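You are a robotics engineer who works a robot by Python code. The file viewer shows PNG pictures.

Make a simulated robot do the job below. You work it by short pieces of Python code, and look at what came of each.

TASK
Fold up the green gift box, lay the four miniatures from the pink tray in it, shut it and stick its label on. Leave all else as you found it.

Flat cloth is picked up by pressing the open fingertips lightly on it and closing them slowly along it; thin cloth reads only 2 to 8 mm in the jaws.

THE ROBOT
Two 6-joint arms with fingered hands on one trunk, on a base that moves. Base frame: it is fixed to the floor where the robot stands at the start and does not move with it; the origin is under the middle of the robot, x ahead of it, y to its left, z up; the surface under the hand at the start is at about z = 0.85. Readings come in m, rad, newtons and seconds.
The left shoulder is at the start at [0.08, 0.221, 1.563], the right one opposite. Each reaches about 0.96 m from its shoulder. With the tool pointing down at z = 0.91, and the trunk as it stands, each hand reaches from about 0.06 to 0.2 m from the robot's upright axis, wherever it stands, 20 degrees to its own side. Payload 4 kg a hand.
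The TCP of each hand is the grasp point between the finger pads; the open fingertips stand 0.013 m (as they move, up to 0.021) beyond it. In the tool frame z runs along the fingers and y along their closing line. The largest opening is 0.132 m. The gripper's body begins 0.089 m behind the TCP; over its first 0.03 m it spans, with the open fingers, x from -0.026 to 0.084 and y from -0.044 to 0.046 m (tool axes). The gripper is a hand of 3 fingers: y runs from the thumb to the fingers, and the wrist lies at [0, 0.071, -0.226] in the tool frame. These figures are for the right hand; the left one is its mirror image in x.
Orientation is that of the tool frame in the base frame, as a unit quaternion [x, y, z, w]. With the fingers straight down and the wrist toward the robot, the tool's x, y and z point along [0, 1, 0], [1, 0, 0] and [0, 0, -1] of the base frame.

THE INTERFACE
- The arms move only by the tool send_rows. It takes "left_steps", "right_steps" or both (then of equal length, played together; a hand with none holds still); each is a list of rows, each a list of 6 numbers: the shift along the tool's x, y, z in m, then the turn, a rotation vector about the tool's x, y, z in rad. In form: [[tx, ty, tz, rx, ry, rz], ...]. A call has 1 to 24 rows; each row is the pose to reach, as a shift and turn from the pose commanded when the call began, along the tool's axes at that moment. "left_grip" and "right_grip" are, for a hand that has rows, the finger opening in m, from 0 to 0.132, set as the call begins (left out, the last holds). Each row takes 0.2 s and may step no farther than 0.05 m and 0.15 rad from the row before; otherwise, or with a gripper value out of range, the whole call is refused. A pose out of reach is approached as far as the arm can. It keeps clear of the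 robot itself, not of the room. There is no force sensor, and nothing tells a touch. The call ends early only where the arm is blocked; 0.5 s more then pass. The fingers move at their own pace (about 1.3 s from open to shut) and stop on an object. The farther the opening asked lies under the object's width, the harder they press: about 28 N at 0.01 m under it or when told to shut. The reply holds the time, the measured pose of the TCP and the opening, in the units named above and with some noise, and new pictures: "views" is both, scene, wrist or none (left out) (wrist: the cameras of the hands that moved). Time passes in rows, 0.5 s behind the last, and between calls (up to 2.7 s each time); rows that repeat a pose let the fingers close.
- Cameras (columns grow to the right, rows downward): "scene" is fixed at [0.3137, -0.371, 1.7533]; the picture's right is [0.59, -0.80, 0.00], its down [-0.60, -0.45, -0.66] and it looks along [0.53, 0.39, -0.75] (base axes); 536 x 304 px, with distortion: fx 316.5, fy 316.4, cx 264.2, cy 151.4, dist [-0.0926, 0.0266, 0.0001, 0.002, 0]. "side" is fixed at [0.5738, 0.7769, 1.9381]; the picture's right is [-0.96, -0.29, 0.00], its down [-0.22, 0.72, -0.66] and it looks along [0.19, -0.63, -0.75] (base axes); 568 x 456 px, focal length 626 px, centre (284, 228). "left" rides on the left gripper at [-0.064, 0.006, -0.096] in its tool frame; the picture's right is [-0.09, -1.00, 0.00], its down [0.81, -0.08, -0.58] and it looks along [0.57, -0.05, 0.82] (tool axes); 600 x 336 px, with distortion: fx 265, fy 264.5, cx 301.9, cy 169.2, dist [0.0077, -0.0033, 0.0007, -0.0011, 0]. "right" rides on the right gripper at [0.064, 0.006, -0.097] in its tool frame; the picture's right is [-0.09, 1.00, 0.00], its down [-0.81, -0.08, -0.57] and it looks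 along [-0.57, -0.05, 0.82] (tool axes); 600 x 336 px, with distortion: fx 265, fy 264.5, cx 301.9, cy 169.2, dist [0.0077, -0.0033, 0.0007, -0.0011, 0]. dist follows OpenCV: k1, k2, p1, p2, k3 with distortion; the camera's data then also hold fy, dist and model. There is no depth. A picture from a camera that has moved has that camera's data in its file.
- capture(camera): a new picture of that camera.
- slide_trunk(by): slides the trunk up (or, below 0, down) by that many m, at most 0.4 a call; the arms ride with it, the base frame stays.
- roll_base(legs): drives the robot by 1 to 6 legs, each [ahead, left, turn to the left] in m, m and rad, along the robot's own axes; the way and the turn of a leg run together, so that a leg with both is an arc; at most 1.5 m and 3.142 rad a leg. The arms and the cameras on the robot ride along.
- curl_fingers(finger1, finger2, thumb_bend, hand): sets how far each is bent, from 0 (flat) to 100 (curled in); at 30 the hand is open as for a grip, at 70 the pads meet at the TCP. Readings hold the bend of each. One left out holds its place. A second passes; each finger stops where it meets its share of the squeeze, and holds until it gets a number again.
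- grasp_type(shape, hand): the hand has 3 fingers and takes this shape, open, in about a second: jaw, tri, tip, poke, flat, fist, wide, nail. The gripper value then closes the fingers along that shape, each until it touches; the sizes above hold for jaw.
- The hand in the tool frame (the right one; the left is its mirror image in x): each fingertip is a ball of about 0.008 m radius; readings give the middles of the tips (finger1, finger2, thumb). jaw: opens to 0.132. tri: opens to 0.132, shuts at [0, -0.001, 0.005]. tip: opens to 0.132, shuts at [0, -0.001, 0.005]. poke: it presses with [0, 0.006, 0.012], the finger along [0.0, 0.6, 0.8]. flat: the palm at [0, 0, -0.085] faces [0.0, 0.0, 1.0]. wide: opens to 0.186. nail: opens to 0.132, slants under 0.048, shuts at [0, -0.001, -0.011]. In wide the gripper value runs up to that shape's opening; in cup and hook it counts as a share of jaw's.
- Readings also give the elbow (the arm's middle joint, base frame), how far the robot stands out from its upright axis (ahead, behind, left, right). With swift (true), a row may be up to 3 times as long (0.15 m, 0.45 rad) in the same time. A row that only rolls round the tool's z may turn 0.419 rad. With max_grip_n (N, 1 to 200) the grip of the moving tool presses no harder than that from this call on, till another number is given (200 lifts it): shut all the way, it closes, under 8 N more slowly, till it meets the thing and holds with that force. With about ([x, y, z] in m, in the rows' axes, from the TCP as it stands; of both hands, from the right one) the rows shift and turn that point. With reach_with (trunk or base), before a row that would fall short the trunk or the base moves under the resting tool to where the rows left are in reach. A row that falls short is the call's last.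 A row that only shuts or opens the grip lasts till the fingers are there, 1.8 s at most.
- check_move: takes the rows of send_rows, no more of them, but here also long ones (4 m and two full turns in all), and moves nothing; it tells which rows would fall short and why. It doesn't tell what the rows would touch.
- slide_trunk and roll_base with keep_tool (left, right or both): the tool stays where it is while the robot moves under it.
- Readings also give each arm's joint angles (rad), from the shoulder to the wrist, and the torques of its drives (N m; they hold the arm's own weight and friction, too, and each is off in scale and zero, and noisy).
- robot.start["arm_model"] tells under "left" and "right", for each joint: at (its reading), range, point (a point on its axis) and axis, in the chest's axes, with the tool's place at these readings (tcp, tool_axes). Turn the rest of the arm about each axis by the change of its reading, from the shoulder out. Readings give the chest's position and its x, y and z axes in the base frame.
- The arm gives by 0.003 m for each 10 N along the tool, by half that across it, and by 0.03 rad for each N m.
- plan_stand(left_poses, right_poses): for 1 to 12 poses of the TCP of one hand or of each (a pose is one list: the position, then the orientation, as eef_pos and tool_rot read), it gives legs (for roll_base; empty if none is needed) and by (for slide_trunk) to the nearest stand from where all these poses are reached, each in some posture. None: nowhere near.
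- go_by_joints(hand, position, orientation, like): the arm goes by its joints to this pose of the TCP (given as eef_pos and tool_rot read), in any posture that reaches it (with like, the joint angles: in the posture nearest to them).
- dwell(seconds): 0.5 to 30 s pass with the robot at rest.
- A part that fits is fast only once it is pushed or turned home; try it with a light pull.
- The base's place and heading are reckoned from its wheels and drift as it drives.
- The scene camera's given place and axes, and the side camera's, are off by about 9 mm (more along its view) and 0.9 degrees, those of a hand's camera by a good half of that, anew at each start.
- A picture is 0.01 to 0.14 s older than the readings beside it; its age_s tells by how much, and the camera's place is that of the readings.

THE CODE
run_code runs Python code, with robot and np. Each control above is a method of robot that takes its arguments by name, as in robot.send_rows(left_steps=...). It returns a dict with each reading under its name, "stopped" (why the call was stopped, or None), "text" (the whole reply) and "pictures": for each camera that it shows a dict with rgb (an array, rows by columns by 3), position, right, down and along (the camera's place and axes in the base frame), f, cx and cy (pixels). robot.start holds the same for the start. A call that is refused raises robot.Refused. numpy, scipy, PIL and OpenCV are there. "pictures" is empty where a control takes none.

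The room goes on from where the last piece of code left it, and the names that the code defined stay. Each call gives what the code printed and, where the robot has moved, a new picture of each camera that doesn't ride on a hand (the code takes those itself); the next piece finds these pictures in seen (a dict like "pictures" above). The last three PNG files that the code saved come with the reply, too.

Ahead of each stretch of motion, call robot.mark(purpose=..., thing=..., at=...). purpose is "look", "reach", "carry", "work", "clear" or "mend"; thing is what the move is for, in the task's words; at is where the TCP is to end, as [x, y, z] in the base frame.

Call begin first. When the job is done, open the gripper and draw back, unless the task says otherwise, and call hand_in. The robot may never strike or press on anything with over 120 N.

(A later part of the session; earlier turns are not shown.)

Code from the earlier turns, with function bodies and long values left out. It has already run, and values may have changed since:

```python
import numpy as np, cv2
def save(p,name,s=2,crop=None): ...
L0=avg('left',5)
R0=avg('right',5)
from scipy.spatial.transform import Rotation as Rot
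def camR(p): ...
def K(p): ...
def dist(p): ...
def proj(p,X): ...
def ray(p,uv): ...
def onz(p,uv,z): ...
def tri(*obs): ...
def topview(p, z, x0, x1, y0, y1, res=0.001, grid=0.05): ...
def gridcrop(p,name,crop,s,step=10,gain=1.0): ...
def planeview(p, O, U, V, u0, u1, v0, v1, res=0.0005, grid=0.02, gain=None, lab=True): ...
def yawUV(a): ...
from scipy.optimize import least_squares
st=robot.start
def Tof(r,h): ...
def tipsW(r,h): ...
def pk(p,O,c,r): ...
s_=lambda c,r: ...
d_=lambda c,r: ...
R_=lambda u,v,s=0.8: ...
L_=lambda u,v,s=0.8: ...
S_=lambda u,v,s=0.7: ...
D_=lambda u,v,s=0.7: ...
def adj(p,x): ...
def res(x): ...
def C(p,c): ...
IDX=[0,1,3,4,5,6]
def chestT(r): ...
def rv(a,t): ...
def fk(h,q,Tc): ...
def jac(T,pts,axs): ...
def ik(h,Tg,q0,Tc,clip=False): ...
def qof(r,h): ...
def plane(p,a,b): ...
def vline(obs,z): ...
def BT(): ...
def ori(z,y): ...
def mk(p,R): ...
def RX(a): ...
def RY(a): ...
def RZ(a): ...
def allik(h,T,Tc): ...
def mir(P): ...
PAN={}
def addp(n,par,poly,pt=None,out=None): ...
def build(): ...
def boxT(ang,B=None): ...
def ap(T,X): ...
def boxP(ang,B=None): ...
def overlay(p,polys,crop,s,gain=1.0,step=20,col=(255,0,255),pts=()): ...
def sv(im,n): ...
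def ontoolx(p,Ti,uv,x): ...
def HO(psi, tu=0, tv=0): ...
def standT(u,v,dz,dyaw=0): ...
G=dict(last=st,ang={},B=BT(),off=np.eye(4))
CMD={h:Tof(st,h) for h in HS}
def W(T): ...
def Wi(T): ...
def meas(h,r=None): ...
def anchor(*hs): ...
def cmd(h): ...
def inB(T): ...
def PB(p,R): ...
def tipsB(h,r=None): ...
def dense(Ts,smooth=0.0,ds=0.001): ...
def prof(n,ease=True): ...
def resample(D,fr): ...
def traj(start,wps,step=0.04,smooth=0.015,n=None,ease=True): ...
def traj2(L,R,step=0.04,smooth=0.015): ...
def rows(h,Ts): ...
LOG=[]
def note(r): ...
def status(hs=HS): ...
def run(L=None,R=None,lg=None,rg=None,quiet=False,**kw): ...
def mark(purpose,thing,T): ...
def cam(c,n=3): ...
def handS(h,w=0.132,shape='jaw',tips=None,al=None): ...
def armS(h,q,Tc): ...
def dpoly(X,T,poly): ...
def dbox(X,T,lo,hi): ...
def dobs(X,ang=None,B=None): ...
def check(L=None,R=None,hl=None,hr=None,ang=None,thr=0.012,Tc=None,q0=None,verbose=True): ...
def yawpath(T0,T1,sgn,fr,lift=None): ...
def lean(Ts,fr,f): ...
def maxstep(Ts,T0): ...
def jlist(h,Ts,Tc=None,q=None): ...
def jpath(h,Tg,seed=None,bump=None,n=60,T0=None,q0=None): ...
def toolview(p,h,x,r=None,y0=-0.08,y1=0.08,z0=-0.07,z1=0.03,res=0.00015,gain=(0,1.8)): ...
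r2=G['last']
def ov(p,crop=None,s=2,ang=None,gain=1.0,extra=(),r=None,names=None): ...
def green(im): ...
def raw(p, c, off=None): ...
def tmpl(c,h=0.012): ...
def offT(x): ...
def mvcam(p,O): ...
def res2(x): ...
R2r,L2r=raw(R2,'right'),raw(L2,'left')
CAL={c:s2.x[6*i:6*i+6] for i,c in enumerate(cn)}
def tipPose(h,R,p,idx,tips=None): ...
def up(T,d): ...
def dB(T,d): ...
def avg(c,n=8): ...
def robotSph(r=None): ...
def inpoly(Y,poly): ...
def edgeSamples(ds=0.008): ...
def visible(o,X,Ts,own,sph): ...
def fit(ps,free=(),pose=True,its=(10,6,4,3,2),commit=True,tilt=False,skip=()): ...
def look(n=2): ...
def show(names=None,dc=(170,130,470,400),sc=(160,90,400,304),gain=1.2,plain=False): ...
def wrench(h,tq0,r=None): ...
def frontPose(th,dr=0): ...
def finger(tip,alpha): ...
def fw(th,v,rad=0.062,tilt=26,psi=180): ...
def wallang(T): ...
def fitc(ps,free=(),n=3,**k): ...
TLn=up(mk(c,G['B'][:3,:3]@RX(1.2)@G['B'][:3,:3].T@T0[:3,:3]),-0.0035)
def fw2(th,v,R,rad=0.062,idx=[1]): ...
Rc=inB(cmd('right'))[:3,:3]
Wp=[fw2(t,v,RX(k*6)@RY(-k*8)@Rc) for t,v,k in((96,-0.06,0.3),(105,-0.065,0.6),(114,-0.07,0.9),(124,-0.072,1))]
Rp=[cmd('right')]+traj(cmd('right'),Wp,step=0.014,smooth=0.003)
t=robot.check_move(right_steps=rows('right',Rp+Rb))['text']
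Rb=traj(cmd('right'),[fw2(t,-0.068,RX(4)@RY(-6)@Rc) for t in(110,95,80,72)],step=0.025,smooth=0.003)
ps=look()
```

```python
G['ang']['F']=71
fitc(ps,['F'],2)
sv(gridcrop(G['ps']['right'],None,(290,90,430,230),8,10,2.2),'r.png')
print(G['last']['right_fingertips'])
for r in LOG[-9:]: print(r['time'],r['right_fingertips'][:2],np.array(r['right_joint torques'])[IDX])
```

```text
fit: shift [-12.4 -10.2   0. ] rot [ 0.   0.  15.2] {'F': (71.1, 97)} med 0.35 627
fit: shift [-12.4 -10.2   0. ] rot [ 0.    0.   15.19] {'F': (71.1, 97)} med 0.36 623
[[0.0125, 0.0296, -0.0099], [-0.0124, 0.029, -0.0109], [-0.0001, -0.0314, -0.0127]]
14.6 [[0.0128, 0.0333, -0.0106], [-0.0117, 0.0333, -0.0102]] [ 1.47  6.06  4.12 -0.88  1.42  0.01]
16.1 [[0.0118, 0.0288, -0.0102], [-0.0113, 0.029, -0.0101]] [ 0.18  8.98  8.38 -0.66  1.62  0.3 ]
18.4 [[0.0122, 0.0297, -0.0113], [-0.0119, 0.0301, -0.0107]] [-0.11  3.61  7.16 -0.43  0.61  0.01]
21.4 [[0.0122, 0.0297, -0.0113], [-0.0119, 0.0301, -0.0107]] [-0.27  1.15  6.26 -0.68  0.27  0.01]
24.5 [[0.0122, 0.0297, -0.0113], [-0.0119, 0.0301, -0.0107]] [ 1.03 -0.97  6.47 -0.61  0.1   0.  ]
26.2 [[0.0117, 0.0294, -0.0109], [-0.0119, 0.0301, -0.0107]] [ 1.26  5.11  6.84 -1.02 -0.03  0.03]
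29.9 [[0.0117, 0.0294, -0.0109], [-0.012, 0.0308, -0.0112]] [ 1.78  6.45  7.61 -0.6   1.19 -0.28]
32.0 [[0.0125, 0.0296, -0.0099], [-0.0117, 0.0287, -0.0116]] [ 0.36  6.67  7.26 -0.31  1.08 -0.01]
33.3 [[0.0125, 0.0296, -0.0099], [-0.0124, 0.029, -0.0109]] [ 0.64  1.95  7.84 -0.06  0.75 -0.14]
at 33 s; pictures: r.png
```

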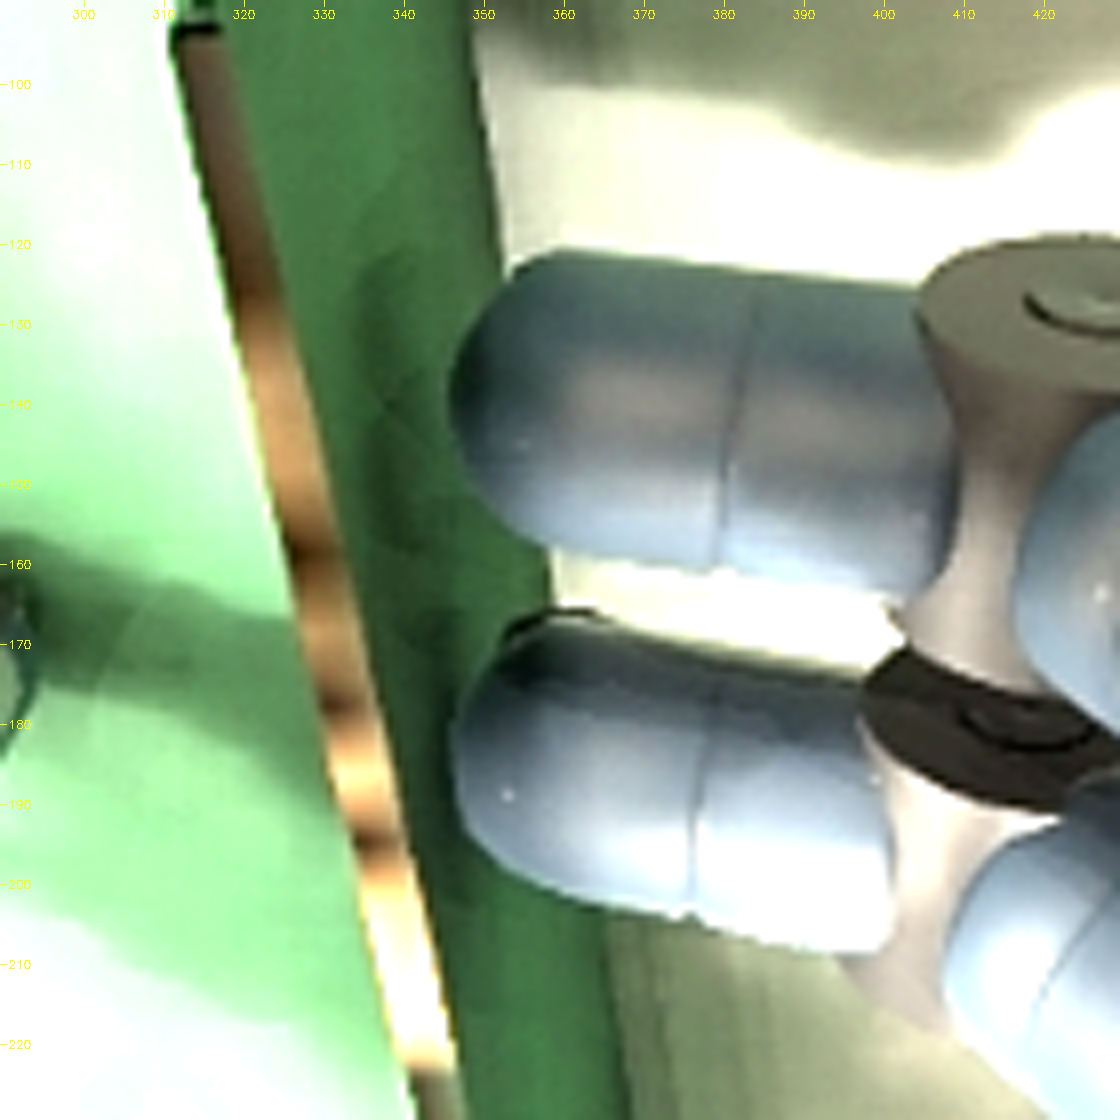

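```python
Rl=HO(-97,8,-0.3);tO=np.array(G['last']['left_fingertips']);tl=tO@Rl.T;print(tl)
TL1=PB([0.046,0.038,0.0105-tl[:,2].min()-0.0075],Rl)
T0=cmd('left')
Lp=[up(T0,0.008)]+traj(up(T0,0.008),[up(dB(T0,[0.008,0,0]),0.02),up(TL1,0.018),up(TL1,0.008)],n=4,smooth=0.004)+[up(TL1,0.003),TL1]
Rp=traj(cmd('right'),[fw2(t,-0.07,RX(4)@RY(-6)@Rc) for t in(64,56)],n=2)
check(Lp,Rp,ang={'F':60})
mark('reach','green gift box: hold its base',TL1)
r=run(Lp,Rp)
G['ang']['F']=64
ps=look();fitc(ps,['F'],3);show()
```

```text
[[-0.0194 -0.0691 -0.0077]
 [ 0.0039 -0.0712 -0.0034]
 [ 0.0094  0.0694 -0.003 ]]
n 7 jointmargin {'left': (0.14, 4, 3), 'right': (0.34, 5, 0)} maxdq {'left': 0.08, 'right': 0.02} qend {'left': [-0.5, 0.45, 1.05, -0.65, -1.83, -0.95], 'right': [-0.31, -0.4, 1.96, -0.37, -0.38, -2.65]}
   l f1-base -7@6 ; l f1-table -5@6 ; r f2-F -4@0 ; l f2-base -3@6 ; l th-base -2@6 ; l f2-table -1@6 ; l th-table -0@6 ; r f1-F 0@0 ; l th-SL 5@0 ; LR - 51@0,wrist,body
left t 36.4 pos [44.2 38.5 16.1] err [-1.8  0.5  5.4] rot [-1.4  0.7 -0.3] w 0.124 tips [[24.5, -29.3, 9.9], [47.7, -32.8, 14.4], [53.5, 109.7, 11.2]] q [-0.5   0.42  1.13 -0.64 -1.85 -0.98] tq [-0.47 10.92  3.67  0.17  0.99  0.5 ]
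right t 36.4 pos [-90.7 -86.4  55.6] err [ 0.4 -0.1  4.1] rot [ 0.2 -0.2 -0. ] w 0.0427 tips [[-122.6, -94.4, 48.5], [-119.3, -69.8, 50.8], [-70.1, -91.2, 82.1]] q [-0.31 -0.41  1.98 -0.38 -0.38 -2.64] tq [ 0.74  1.76  7.57 -0.24  0.72  0.03]
fit: shift [-11.9  -9.5   0. ] rot [ 0.   0.  15.3] {'F': (60.9, 115)} med 0.35 649
fit: shift [-11.8  -9.6   0. ] rot [ 0.   0.  15.3] {'F': (60.8, 115)} med 0.37 653
fit: shift [-11.8  -9.7   0. ] rot [ 0.    0.   15.31] {'F': (60.9, 116)} med 0.37 655
at 36 s; pictures: scene, side, a.png, b.png
```

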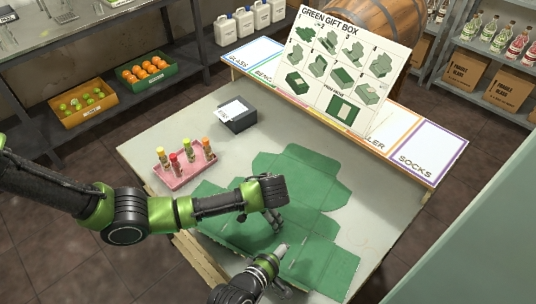

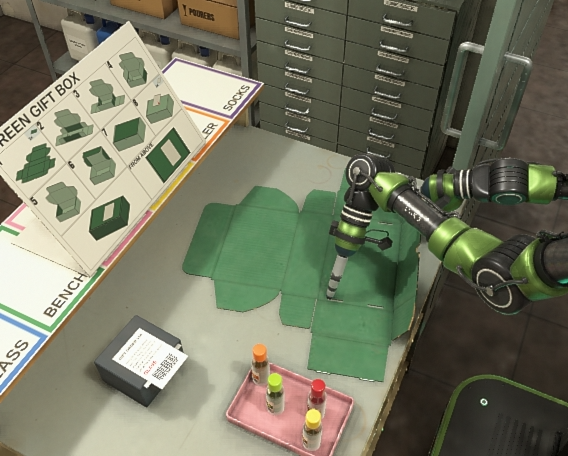

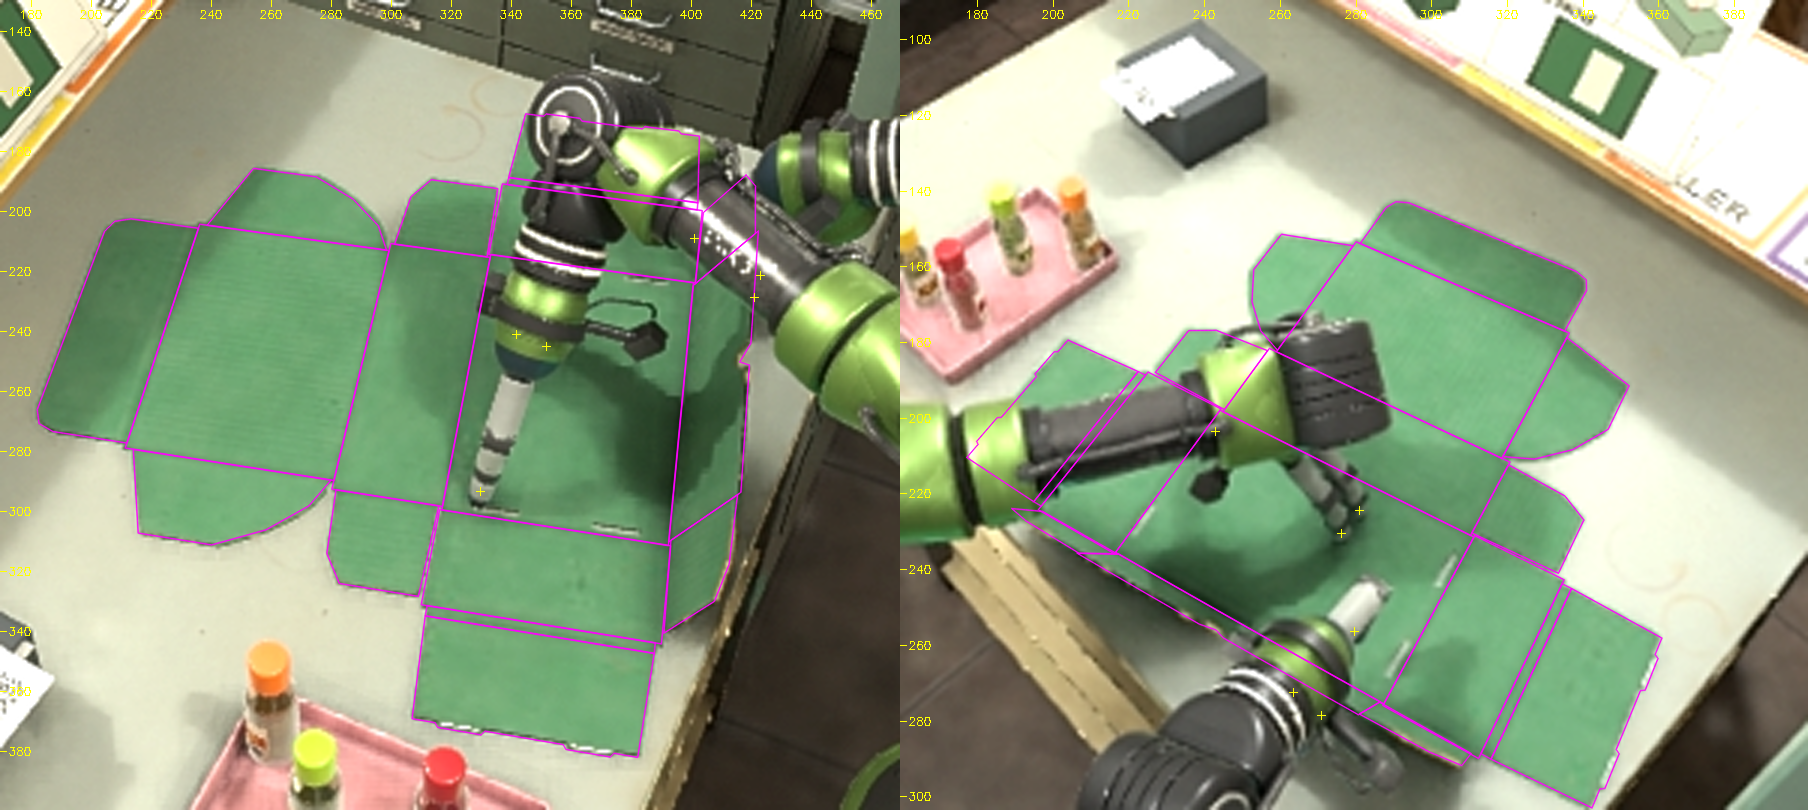

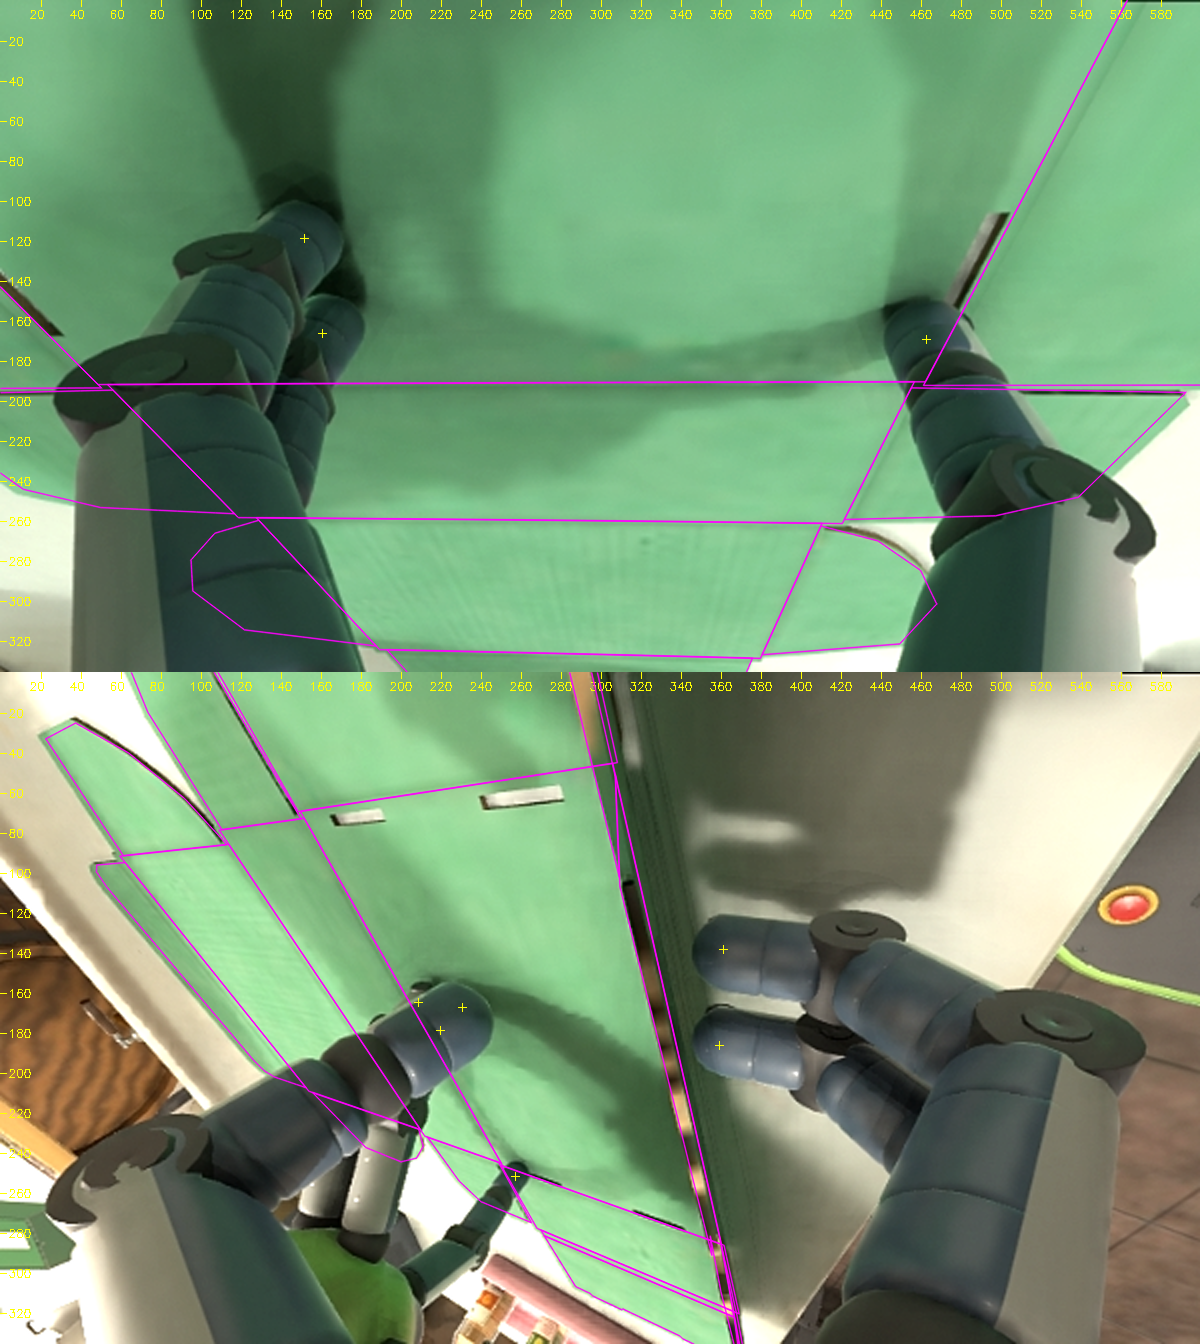

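```python
CMD['right'][2,3]+=0.0035
Rq=RX(3)@RY(-2)@Rc
Wp=[fw2(t,-0.072,Rq,rad=0.063) for t in np.linspace(66,166,14)]
Rp=traj(cmd('right'),Wp,step=0.02,smooth=0.002)
Rb=traj(Rp[-1],[fw2(t,-0.072,Rq,rad=0.063) for t in np.linspace(160,78,12)],step=0.028,smooth=0.002)
check(R=Rp+Rb,ang=[{'F':wallang(T)} for T in Rp+Rb])
mark('work','green gift box: front wall',Rp[-1])
r=run(R=Rp)
G['ang']['F']=166
ps=look();fitc(ps,['F'],2);show()
```

```text
n 13 jointmargin {'left': (0.18, 4, 0), 'right': (0.18, 5, 3)} maxdq {'left': 0.0, 'right': 0.1} qend {'left': [-0.5, 0.45, 1.05, -0.65, -1.83, -0.95], 'right': [-0.3, -0.31, 1.97, -0.25, -0.53, -2.8]}
   l f1-base -7@0 ; l f1-table -5@0 ; l f2-base -3@0 ; r f2-F -2@2 ; l th-base -2@0 ; r f1-F -1@7 ; l f2-table -1@0 ; l th-table -0@0 ; l th-SL 6@0 ; LR - 10@5,wrist,body
right t 38.7 pos [  4.7 -87.4  38.6] err [-4.8  1.  10.6] rot [0.2 0.5 0.4] w 0.0427 tips [[-27.2, -96.1, 39.1], [-22.9, -72.5, 42.1], [27.4, -91.5, 63.4]] q [-0.29 -0.11  1.71 -0.24 -0.48 -2.81] tq [-0.44  5.92 -0.43  0.54  0.42  0.34]
fit: shift [-1.6 -6.9  0. ] rot [ 0.    0.   18.79] {'F': (147.3, 92)} med 0.36 605
fit: shift [-1.2 -7.2  0. ] rot [ 0.   0.  18.9] {'F': (146.1, 92)} med 0.42 612
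at 39 s; pictures: scene, side, a.png, b.png
```

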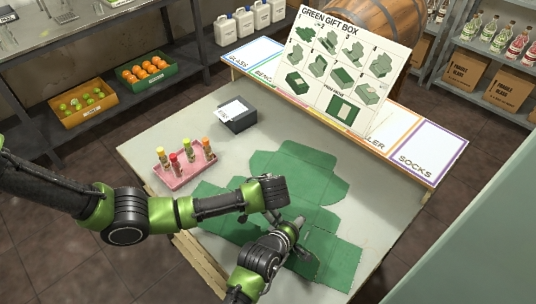

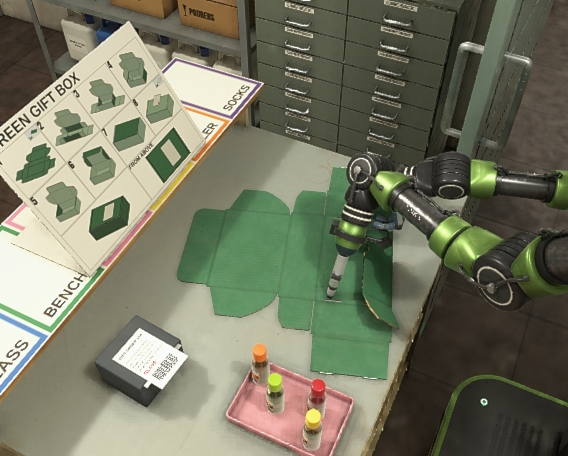

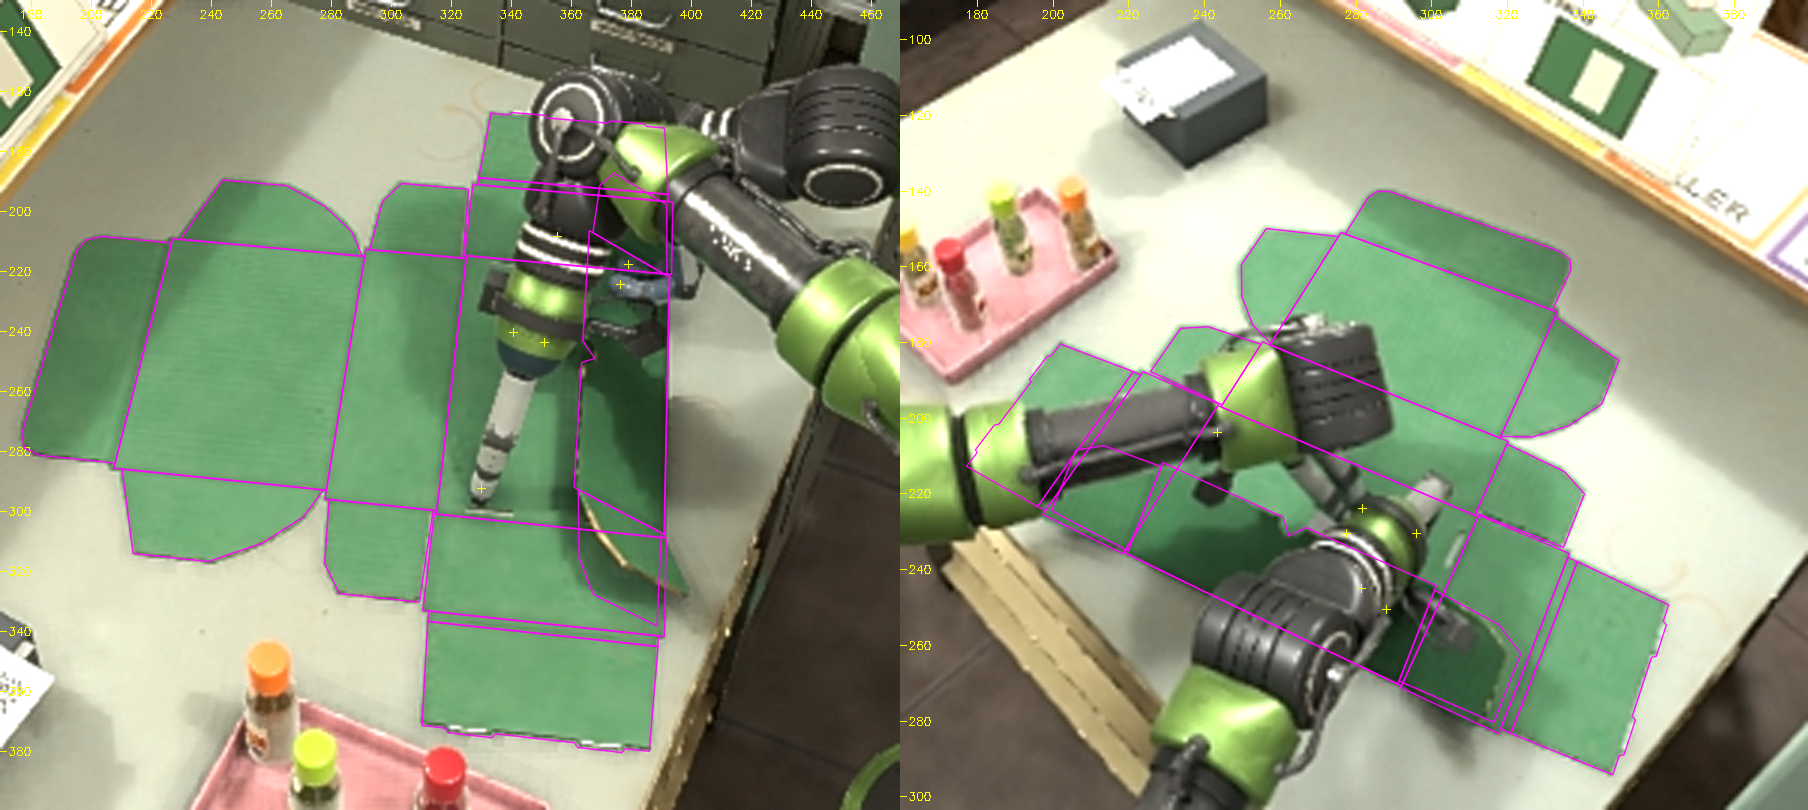

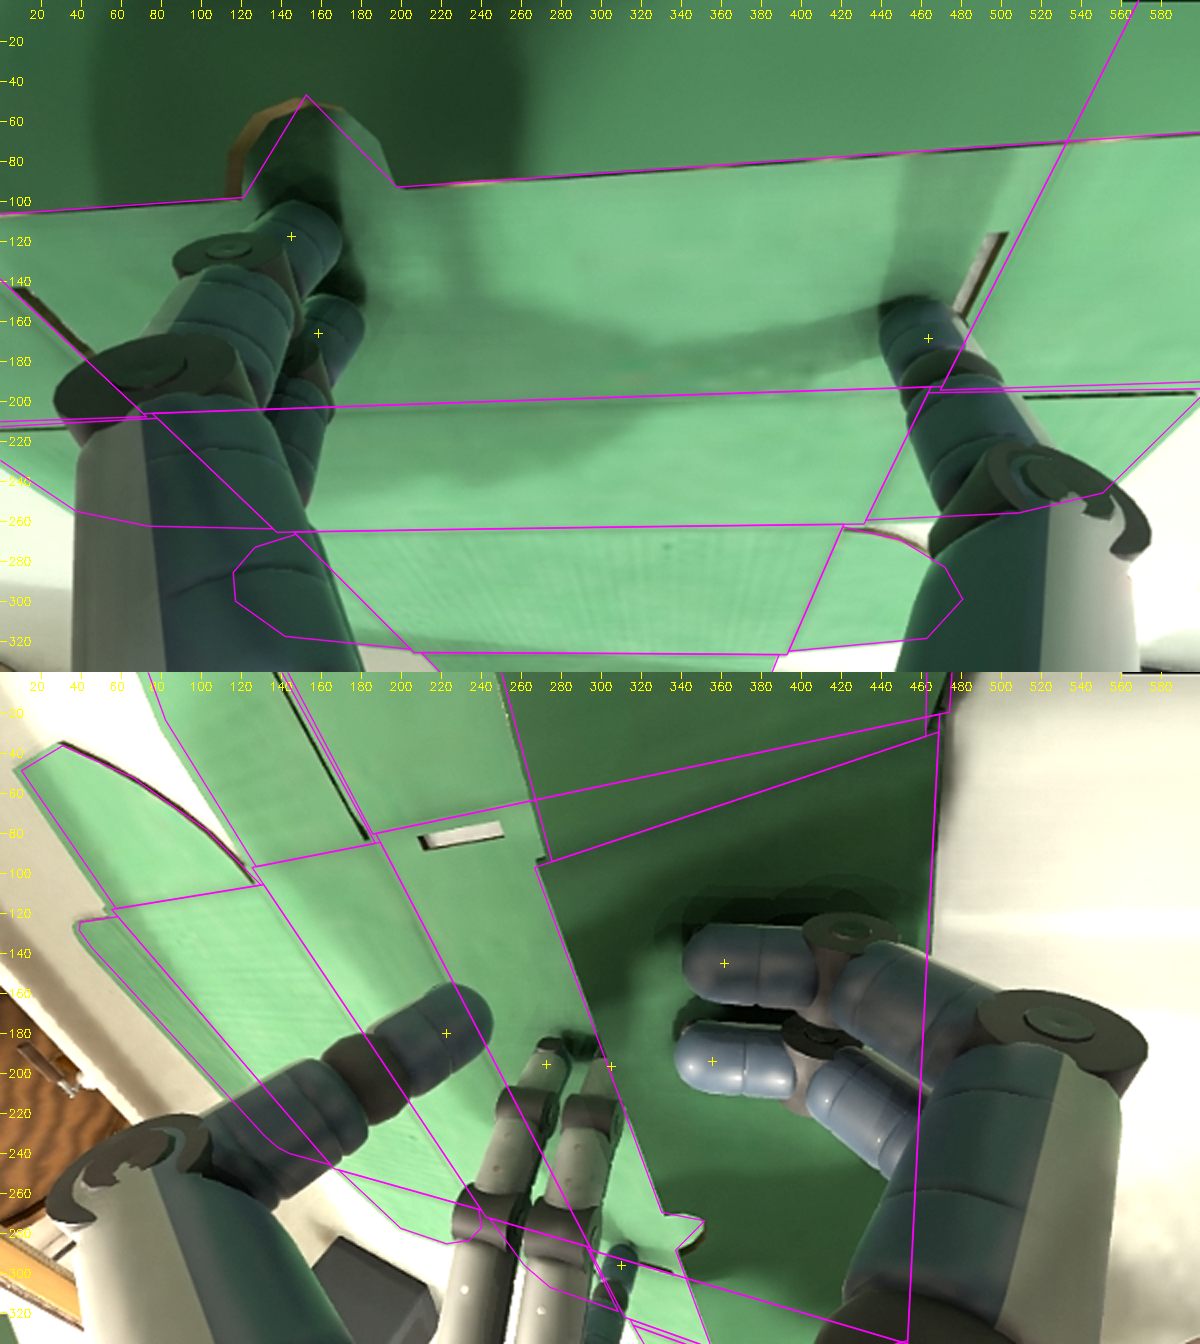

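```python
Rb=traj(cmd('right'),[fw2(t,-0.072,Rq,rad=0.063) for t in np.linspace(135,62,10)],step=0.028,smooth=0.002)
mark('clear','green gift box: front wall',Rb[-1])
r=run(R=Rb)
G['ang']['F']=75
ps=look();fitc(ps,['F','eFL','eFR'],3);show()
```

```text
right t 40.4 pos [-88.4 -88.1  48.1] err [ 0.2 -1.  -1.1] rot [-0.1  0.1 -0.2] w 0.0434 tips [[-121.6, -95.7, 44.0], [-118.0, -71.8, 45.7], [-65.9, -92.3, 73.1]] q [-0.26 -0.33  1.93 -0.07 -0.46 -3.  ] tq [ 0.66  3.    6.93 -0.05  0.74 -0.09]
fit: shift [-0.7 -6.8  0. ] rot [ 0.   0.  18.9] {'F': (72.8, 99), 'eFL': (-4.0, 36), 'eFR': (-8.1, 25)} med 0.38 647
fit: shift [-0.8 -7.1  0. ] rot [ 0.    0.   18.94] {'F': (73.7, 93), 'eFL': (-8.1, 38), 'eFR': (-8.9, 25)} med 0.36 637
fit: shift [-0.8 -7.1  0. ] rot [ 0.    0.   18.94] {'F': (73.6, 96), 'eFL': (-8.1, 38), 'eFR': (-8.9, 25)} med 0.37 642
at 40 s; pictures: scene, side, a.png, b.png
```

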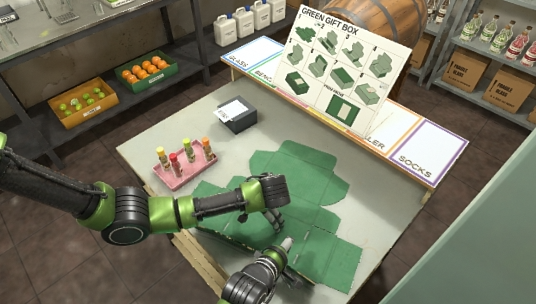

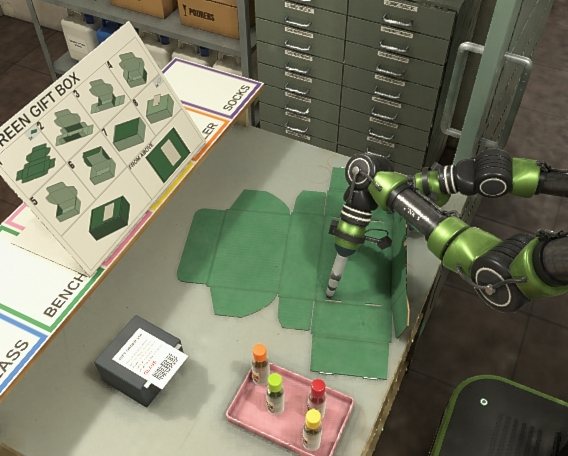

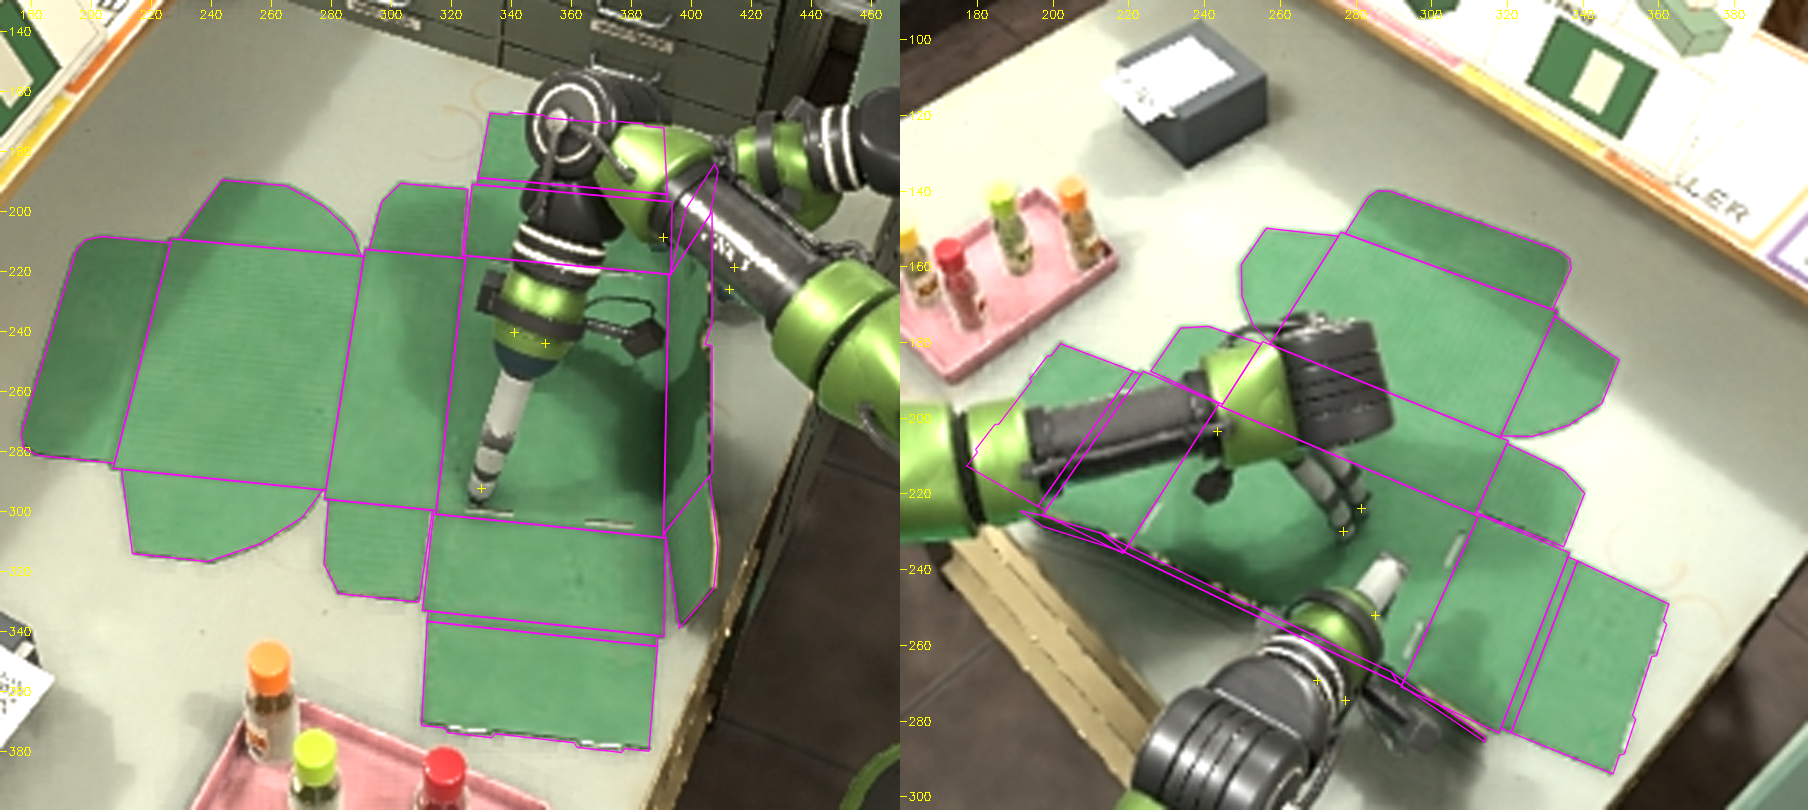

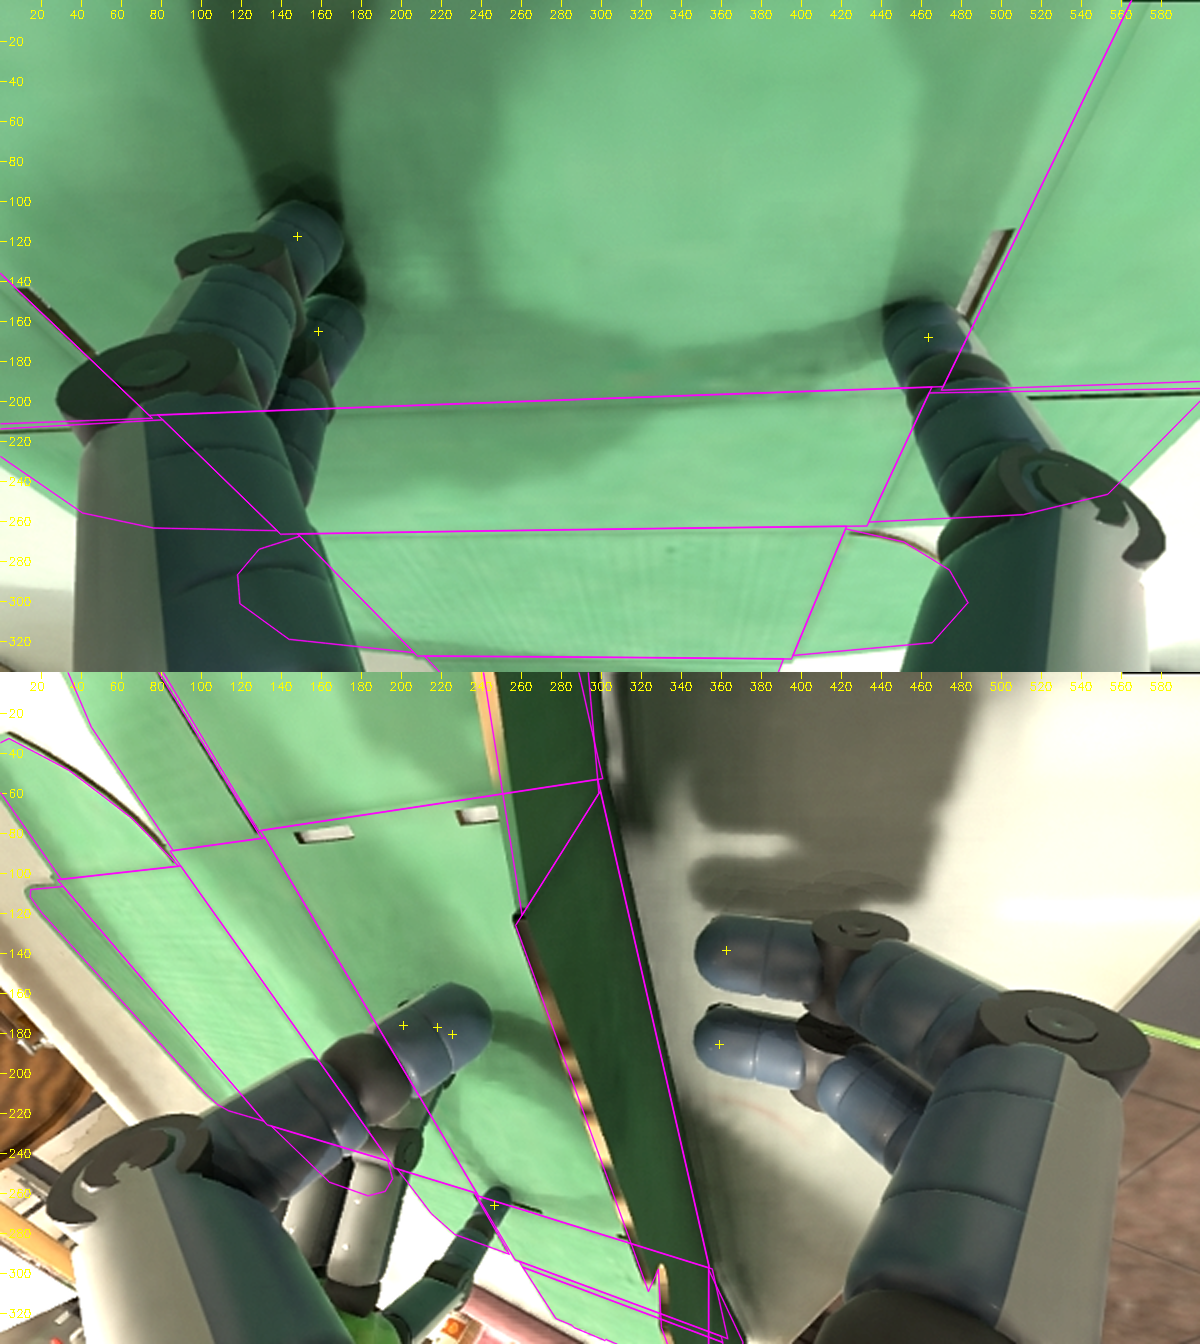

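```python
def tv2(p,h,x,r):
    T=meas(h,r);return planeview(p,ap(T,[x,0,0]),-T[:3,2],T[:3,1],-0.025,0.08,-0.095,0.095,0.00025,0.01,(0,2.0))
L2c=adj(L2r,CAL['left']);R0n=adj(R0,CAL['right']);L0n=adj(L0,CAL['left'])
rows_=[np.hstack([tv2(R0n,'right',0.0215,st),tv2(R0n,'right',0.009,st)]),
       np.hstack([tv2(L2c,'left',-0.0215,r2),tv2(L2c,'left',-0.009,r2)]),
       np.hstack([tv2(G['ps']['right'],'right',0.0215,G['last']),tv2(G['ps']['right'],'right',0.009,G['last'])])]
sv(np.vstack(rows_),'a.png')
```

```text
at 40 s; pictures: a.png
```

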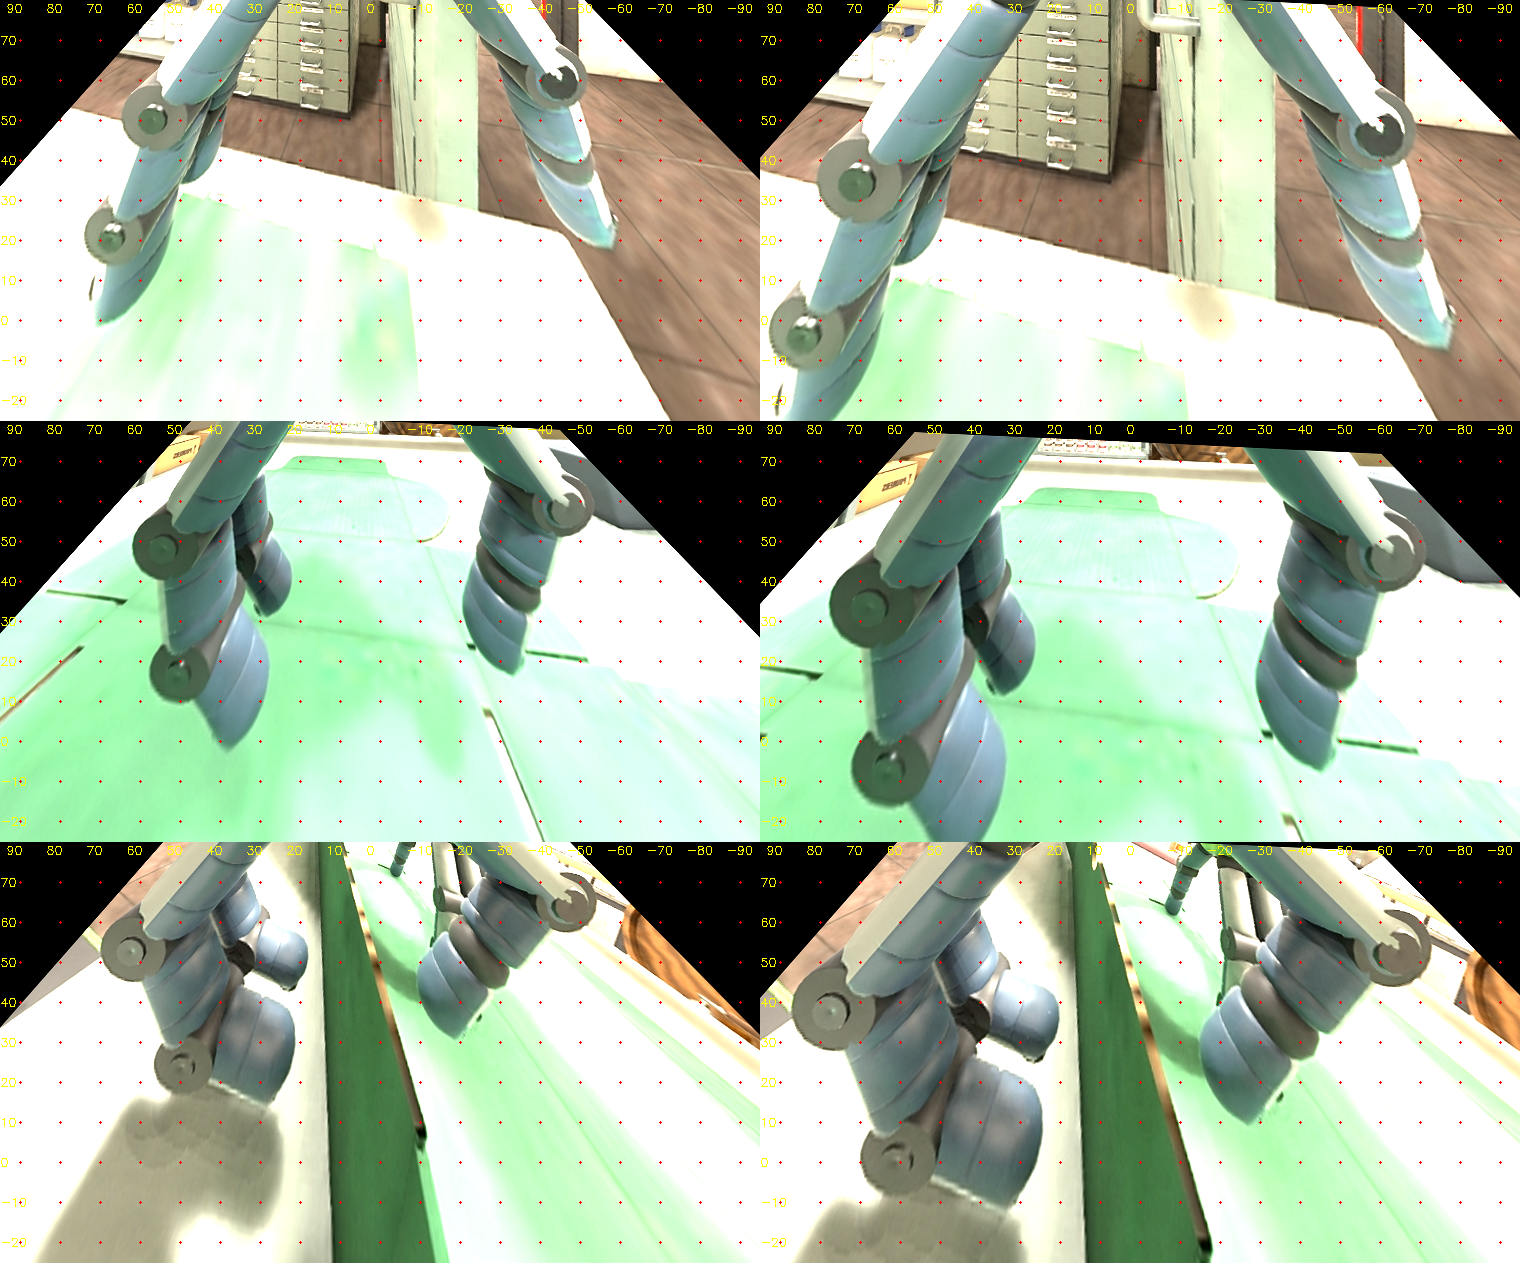

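```python
JF={0.186:[(63,-58),(84,-36),(101,-13)],0.132:[(56.5,-50),(66.5,-21),(74,5)],0.07:[(54.5,-48.5),(50,-17),(42,5)],0.0:[(41,-41),(24,-13),(8,5)]}
JT={0.186:[(-66,-57),(-85,-36),(-103,-13)],0.132:[(-60,-48),(-67,-21),(-74.5,4)],0.07:[(-60,-46),(-51,-20),(-44,4)],0.0:[(-43,-39),(-23,-17),(-9,4)]}
NF={0.132:JF[0.132],0.043:[(62,-53),(49,-24),(29.5,-11)],0.0:[(47,-44),(28,-21),(8,-11)]}
NT={0.132:JT[0.132],0.043:[(-62,-52),(-43,-31),(-31,-12.5)],0.0:[(-48,-43),(-26,-26),(-9,-11)]}
def itp(D,w):
    ks=sorted(D);A=np.array([D[k] for k in ks],float).reshape(len(ks),-1)
    return np.array([np.interp(w,ks,A[:,i]) for i in range(6)]).reshape(3,2)/1000
def handS(h,w=0.132,shape='jaw',tips=None,al=None,wt=None):
    Fq,Tq=(NF,NT) if shape=='nail' else (JF,JT);sx=1 if h=='right' else -1;S=[]
    for k,(x,J,M) in enumerate(((0.012*sx,itp(Fq,w),(0.025,-0.088)),(-0.012*sx,itp(Fq,w),(0.025,-0.088)),(0,itp(Tq,w if wt is None else wt),(-0.024,-0.088)))):
        J=J.copy()
        if tips is not None: d=np.array(tips[k][1:])-J[2];J+=np.outer([0.3,0.7,1],d)
        pts=np.vstack([np.linspace(M,J[0],5)[:-1],np.linspace(J[0],J[1],4)[:-1],np.linspace(J[1],J[2],5)])
        S.append(np.c_[np.full(12,x),pts,np.r_[[0.0105]*5,[0.0095]*3,0.009,0.0085,0.008,0.008]])
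    b=[[0,y,z,0.027] for y in(-0.019,0,0.019) for z in(-0.112,-0.13)]+[[0,0.0,-0.14,0.036],[0,0.02,-0.165,0.034],[0,0.045,-0.195,0.038],[0,0.071,-0.226,0.056]]
    c=[[sx*x,0.006,z,r] for x,z,r in((0.071,-0.102,0.014),(0.071,-0.11,0.014),(0.05,-0.118,0.01),(0.035,-0.125,0.01))]
    return np.vstack(S+[b,c]),np.array(['f1']*12+['f2']*12+['th']*12+['body']*9+['wrist']+['cam']*4)
from scipy.optimize import minimize
def optpose(h,R0,tipfun,x0,xb,hs,work,ang,B,q0,other=None,panels=None,Rprev=None,wR=0.3,marg=0.005,idx=None,wx=0.02,soft=(),extra=None):
    s,l=hs;Tc=W(chestT(G['last']));Ts=boxT(ang,B);tip=s[idx,:3].reshape(-1,3).mean(0);panels=panels or list(PAN)
    m=np.full(len(s),marg);m[work]=-0.001;state={'q':q0}
    def pose(x):
        R=Rot.from_rotvec(x[:3]).as_matrix()@R0;return B@mk(tipfun(x[3:])-R@tip,R)
    def f(x):
        T=pose(x);q,e,mar=ik(h,T,q0,Tc);s2,_=armS(h,q,Tc);X=ap(T,s[:,:3]);o=[]
        for n in panels: o.append(np.maximum(m-(dpoly(X,Ts[n],PAN[n]['poly'])-s[:,3]),0)*(60 if n in soft else 300))
        X2=np.vstack([X,s2[:,:3]]);r2=np.r_[s[:,3],s2[:,3]]
        for k,d in dobs(X2).items(): o.append(np.maximum((0.004 if k=='table' else 0.022)-(d-r2),0)*300)
        if other is not None: o.append(np.maximum(0.015-(np.linalg.norm(X2[:,None]-other[None,:,:3],axis=-1)-r2[:,None]-other[None,:,3]).min(1),0)*300)
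        o+=[np.maximum(0.22-mar,0)*10,[e*300],x[:3]*wR,(x[3:]-x0)*wx*100]
        if extra: o.append(extra(np.linalg.inv(B)@T,x))
        return np.concatenate(o)
    lo=np.r_[[-2]*3,[b[0] for b in xb]];hi=np.r_[[2]*3,[b[1] for b in xb]]
    r=least_squares(f,np.r_[0,0,0,x0],bounds=(lo,hi),x_scale=np.r_[[0.1]*3,[0.01]*len(x0)],diff_step=None,max_nfev=15,jac=lambda x:np.stack([(f(x+d)-f(x-d))/(2*d.sum()) for d in np.diag(np.r_[[0.004]*3,[0.0004]*len(x0)])],1))
    T=pose(r.x);return T,r.x[3:],ik(h,T,q0,Tc)[0],r.cost
def backtip(th):
    a=np.radians(th);return lambda x:np.array([0.0785,x[1],0.001])+x[0]*np.array([np.cos(a),0,np.sin(a)])+0.009*np.array([np.sin(a),0,-np.cos(a)])
Bp=BT()@mk([-0.04,-0.025,0],RZ(0))
def sph(h,T,hs,q0=None):
    Tc=W(chestT(G['last']));q=ik(h,T,qof(G['last'],h) if q0 is None else q0,Tc)[0];s,_=hs;return np.vstack([np.c_[ap(T,s[:,:3]),s[:,3]],armS(h,q,Tc)[0]])
hsR=handS('right',0.1);Rr=HO(175,12);TRh=Bp@mk(np.array([-0.032,0.0,0.01])-Rr@hsR[0][35,:3],Rr);oR=sph('right',TRh,hsR)
import time;t0=time.time()
res_paths={}
for name,R0_,hs,idx,work,q0 in(('thumb',HO(-90,0,-45),handS('left',0.07),[35],list(range(32,36)),[0,0.5,1,-0.2,-1.3,-1.4]),):
    R=R0_;x=np.array([0.08,0.106]);q=np.array(q0,float);out=[]
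    for th in (18,30,45,60,75,90,105,120,135):
        R=RY(-7)@R if out else R
        T,x,q,c=optpose('left',R,backtip(th),x,[(0.06,0.088),(0.09,0.112)],hs,work,{'F':74,'B':th,'eFL':-8,'eFR':-8},Bp,q,other=oR,idx=idx,panels=['base','B','lid','fL','eBL','SL','IL','F','eFL'])
        R=(np.linalg.inv(Bp)@T)[:3,:3];out.append((th,T));print(name,th,np.round(x,3),'z',np.round(R[:,2],2),'y',np.round(R[:,1],2),np.round(q,2),round(c,2),round(time.time()-t0))
    res_paths[name]=out
```

```text
thumb 18 [0.087 0.112] z [ 0.31 -0.27 -0.91] y [-0.02 -0.96  0.28] [-0.33  0.48  1.09 -0.49 -1.46 -1.08] 4.1 2
thumb 30 [0.087 0.112] z [ 0.5  -0.27 -0.82] y [-0.07 -0.96  0.27] [-0.37  0.32  1.32 -0.57 -1.37 -0.99] 4.09 3
thumb 45 [0.087 0.112] z [ 0.69 -0.27 -0.67] y [-0.14 -0.96  0.24] [-0.42  0.15  1.5  -0.73 -1.21 -0.8 ] 4.09 3
thumb 60 [0.088 0.112] z [ 0.84 -0.29 -0.46] y [-0.08 -0.9   0.42] [-0.44  0.03  1.61 -0.76 -1.12 -0.47] 4.19 5
thumb 75 [0.088 0.112] z [ 0.9  -0.35 -0.25] y [-0.15 -0.81  0.57] [-0.43 -0.1   1.69 -0.76 -0.92 -0.25] 4.53 6
thumb 90 [0.085 0.112] z [ 0.92 -0.4  -0.02] y [-0.31 -0.74  0.59] [-0.43 -0.2   1.65 -1.05 -0.65  0.14] 5.36 7
thumb 105 [0.088 0.112] z [ 0.89 -0.45 -0.04] y [-0.41 -0.85  0.33] [-0.47 -0.25  1.62 -1.43 -0.66  0.26] 6.69 8
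thumb 120 [0.088 0.106] z [ 0.89 -0.43 -0.12] y [-0.41 -0.89  0.18] [-0.56 -0.28  1.63 -1.49 -0.79  0.16] 75.66 9
thumb 135 [0.088 0.112] z [ 0.81 -0.53 -0.26] y [-0.52 -0.85  0.08] [-0.48 -0.36  1.71 -1.44 -0.6  -0.09] 38.18 11
at 40 s; pictures: none, as the robot has not moved
```

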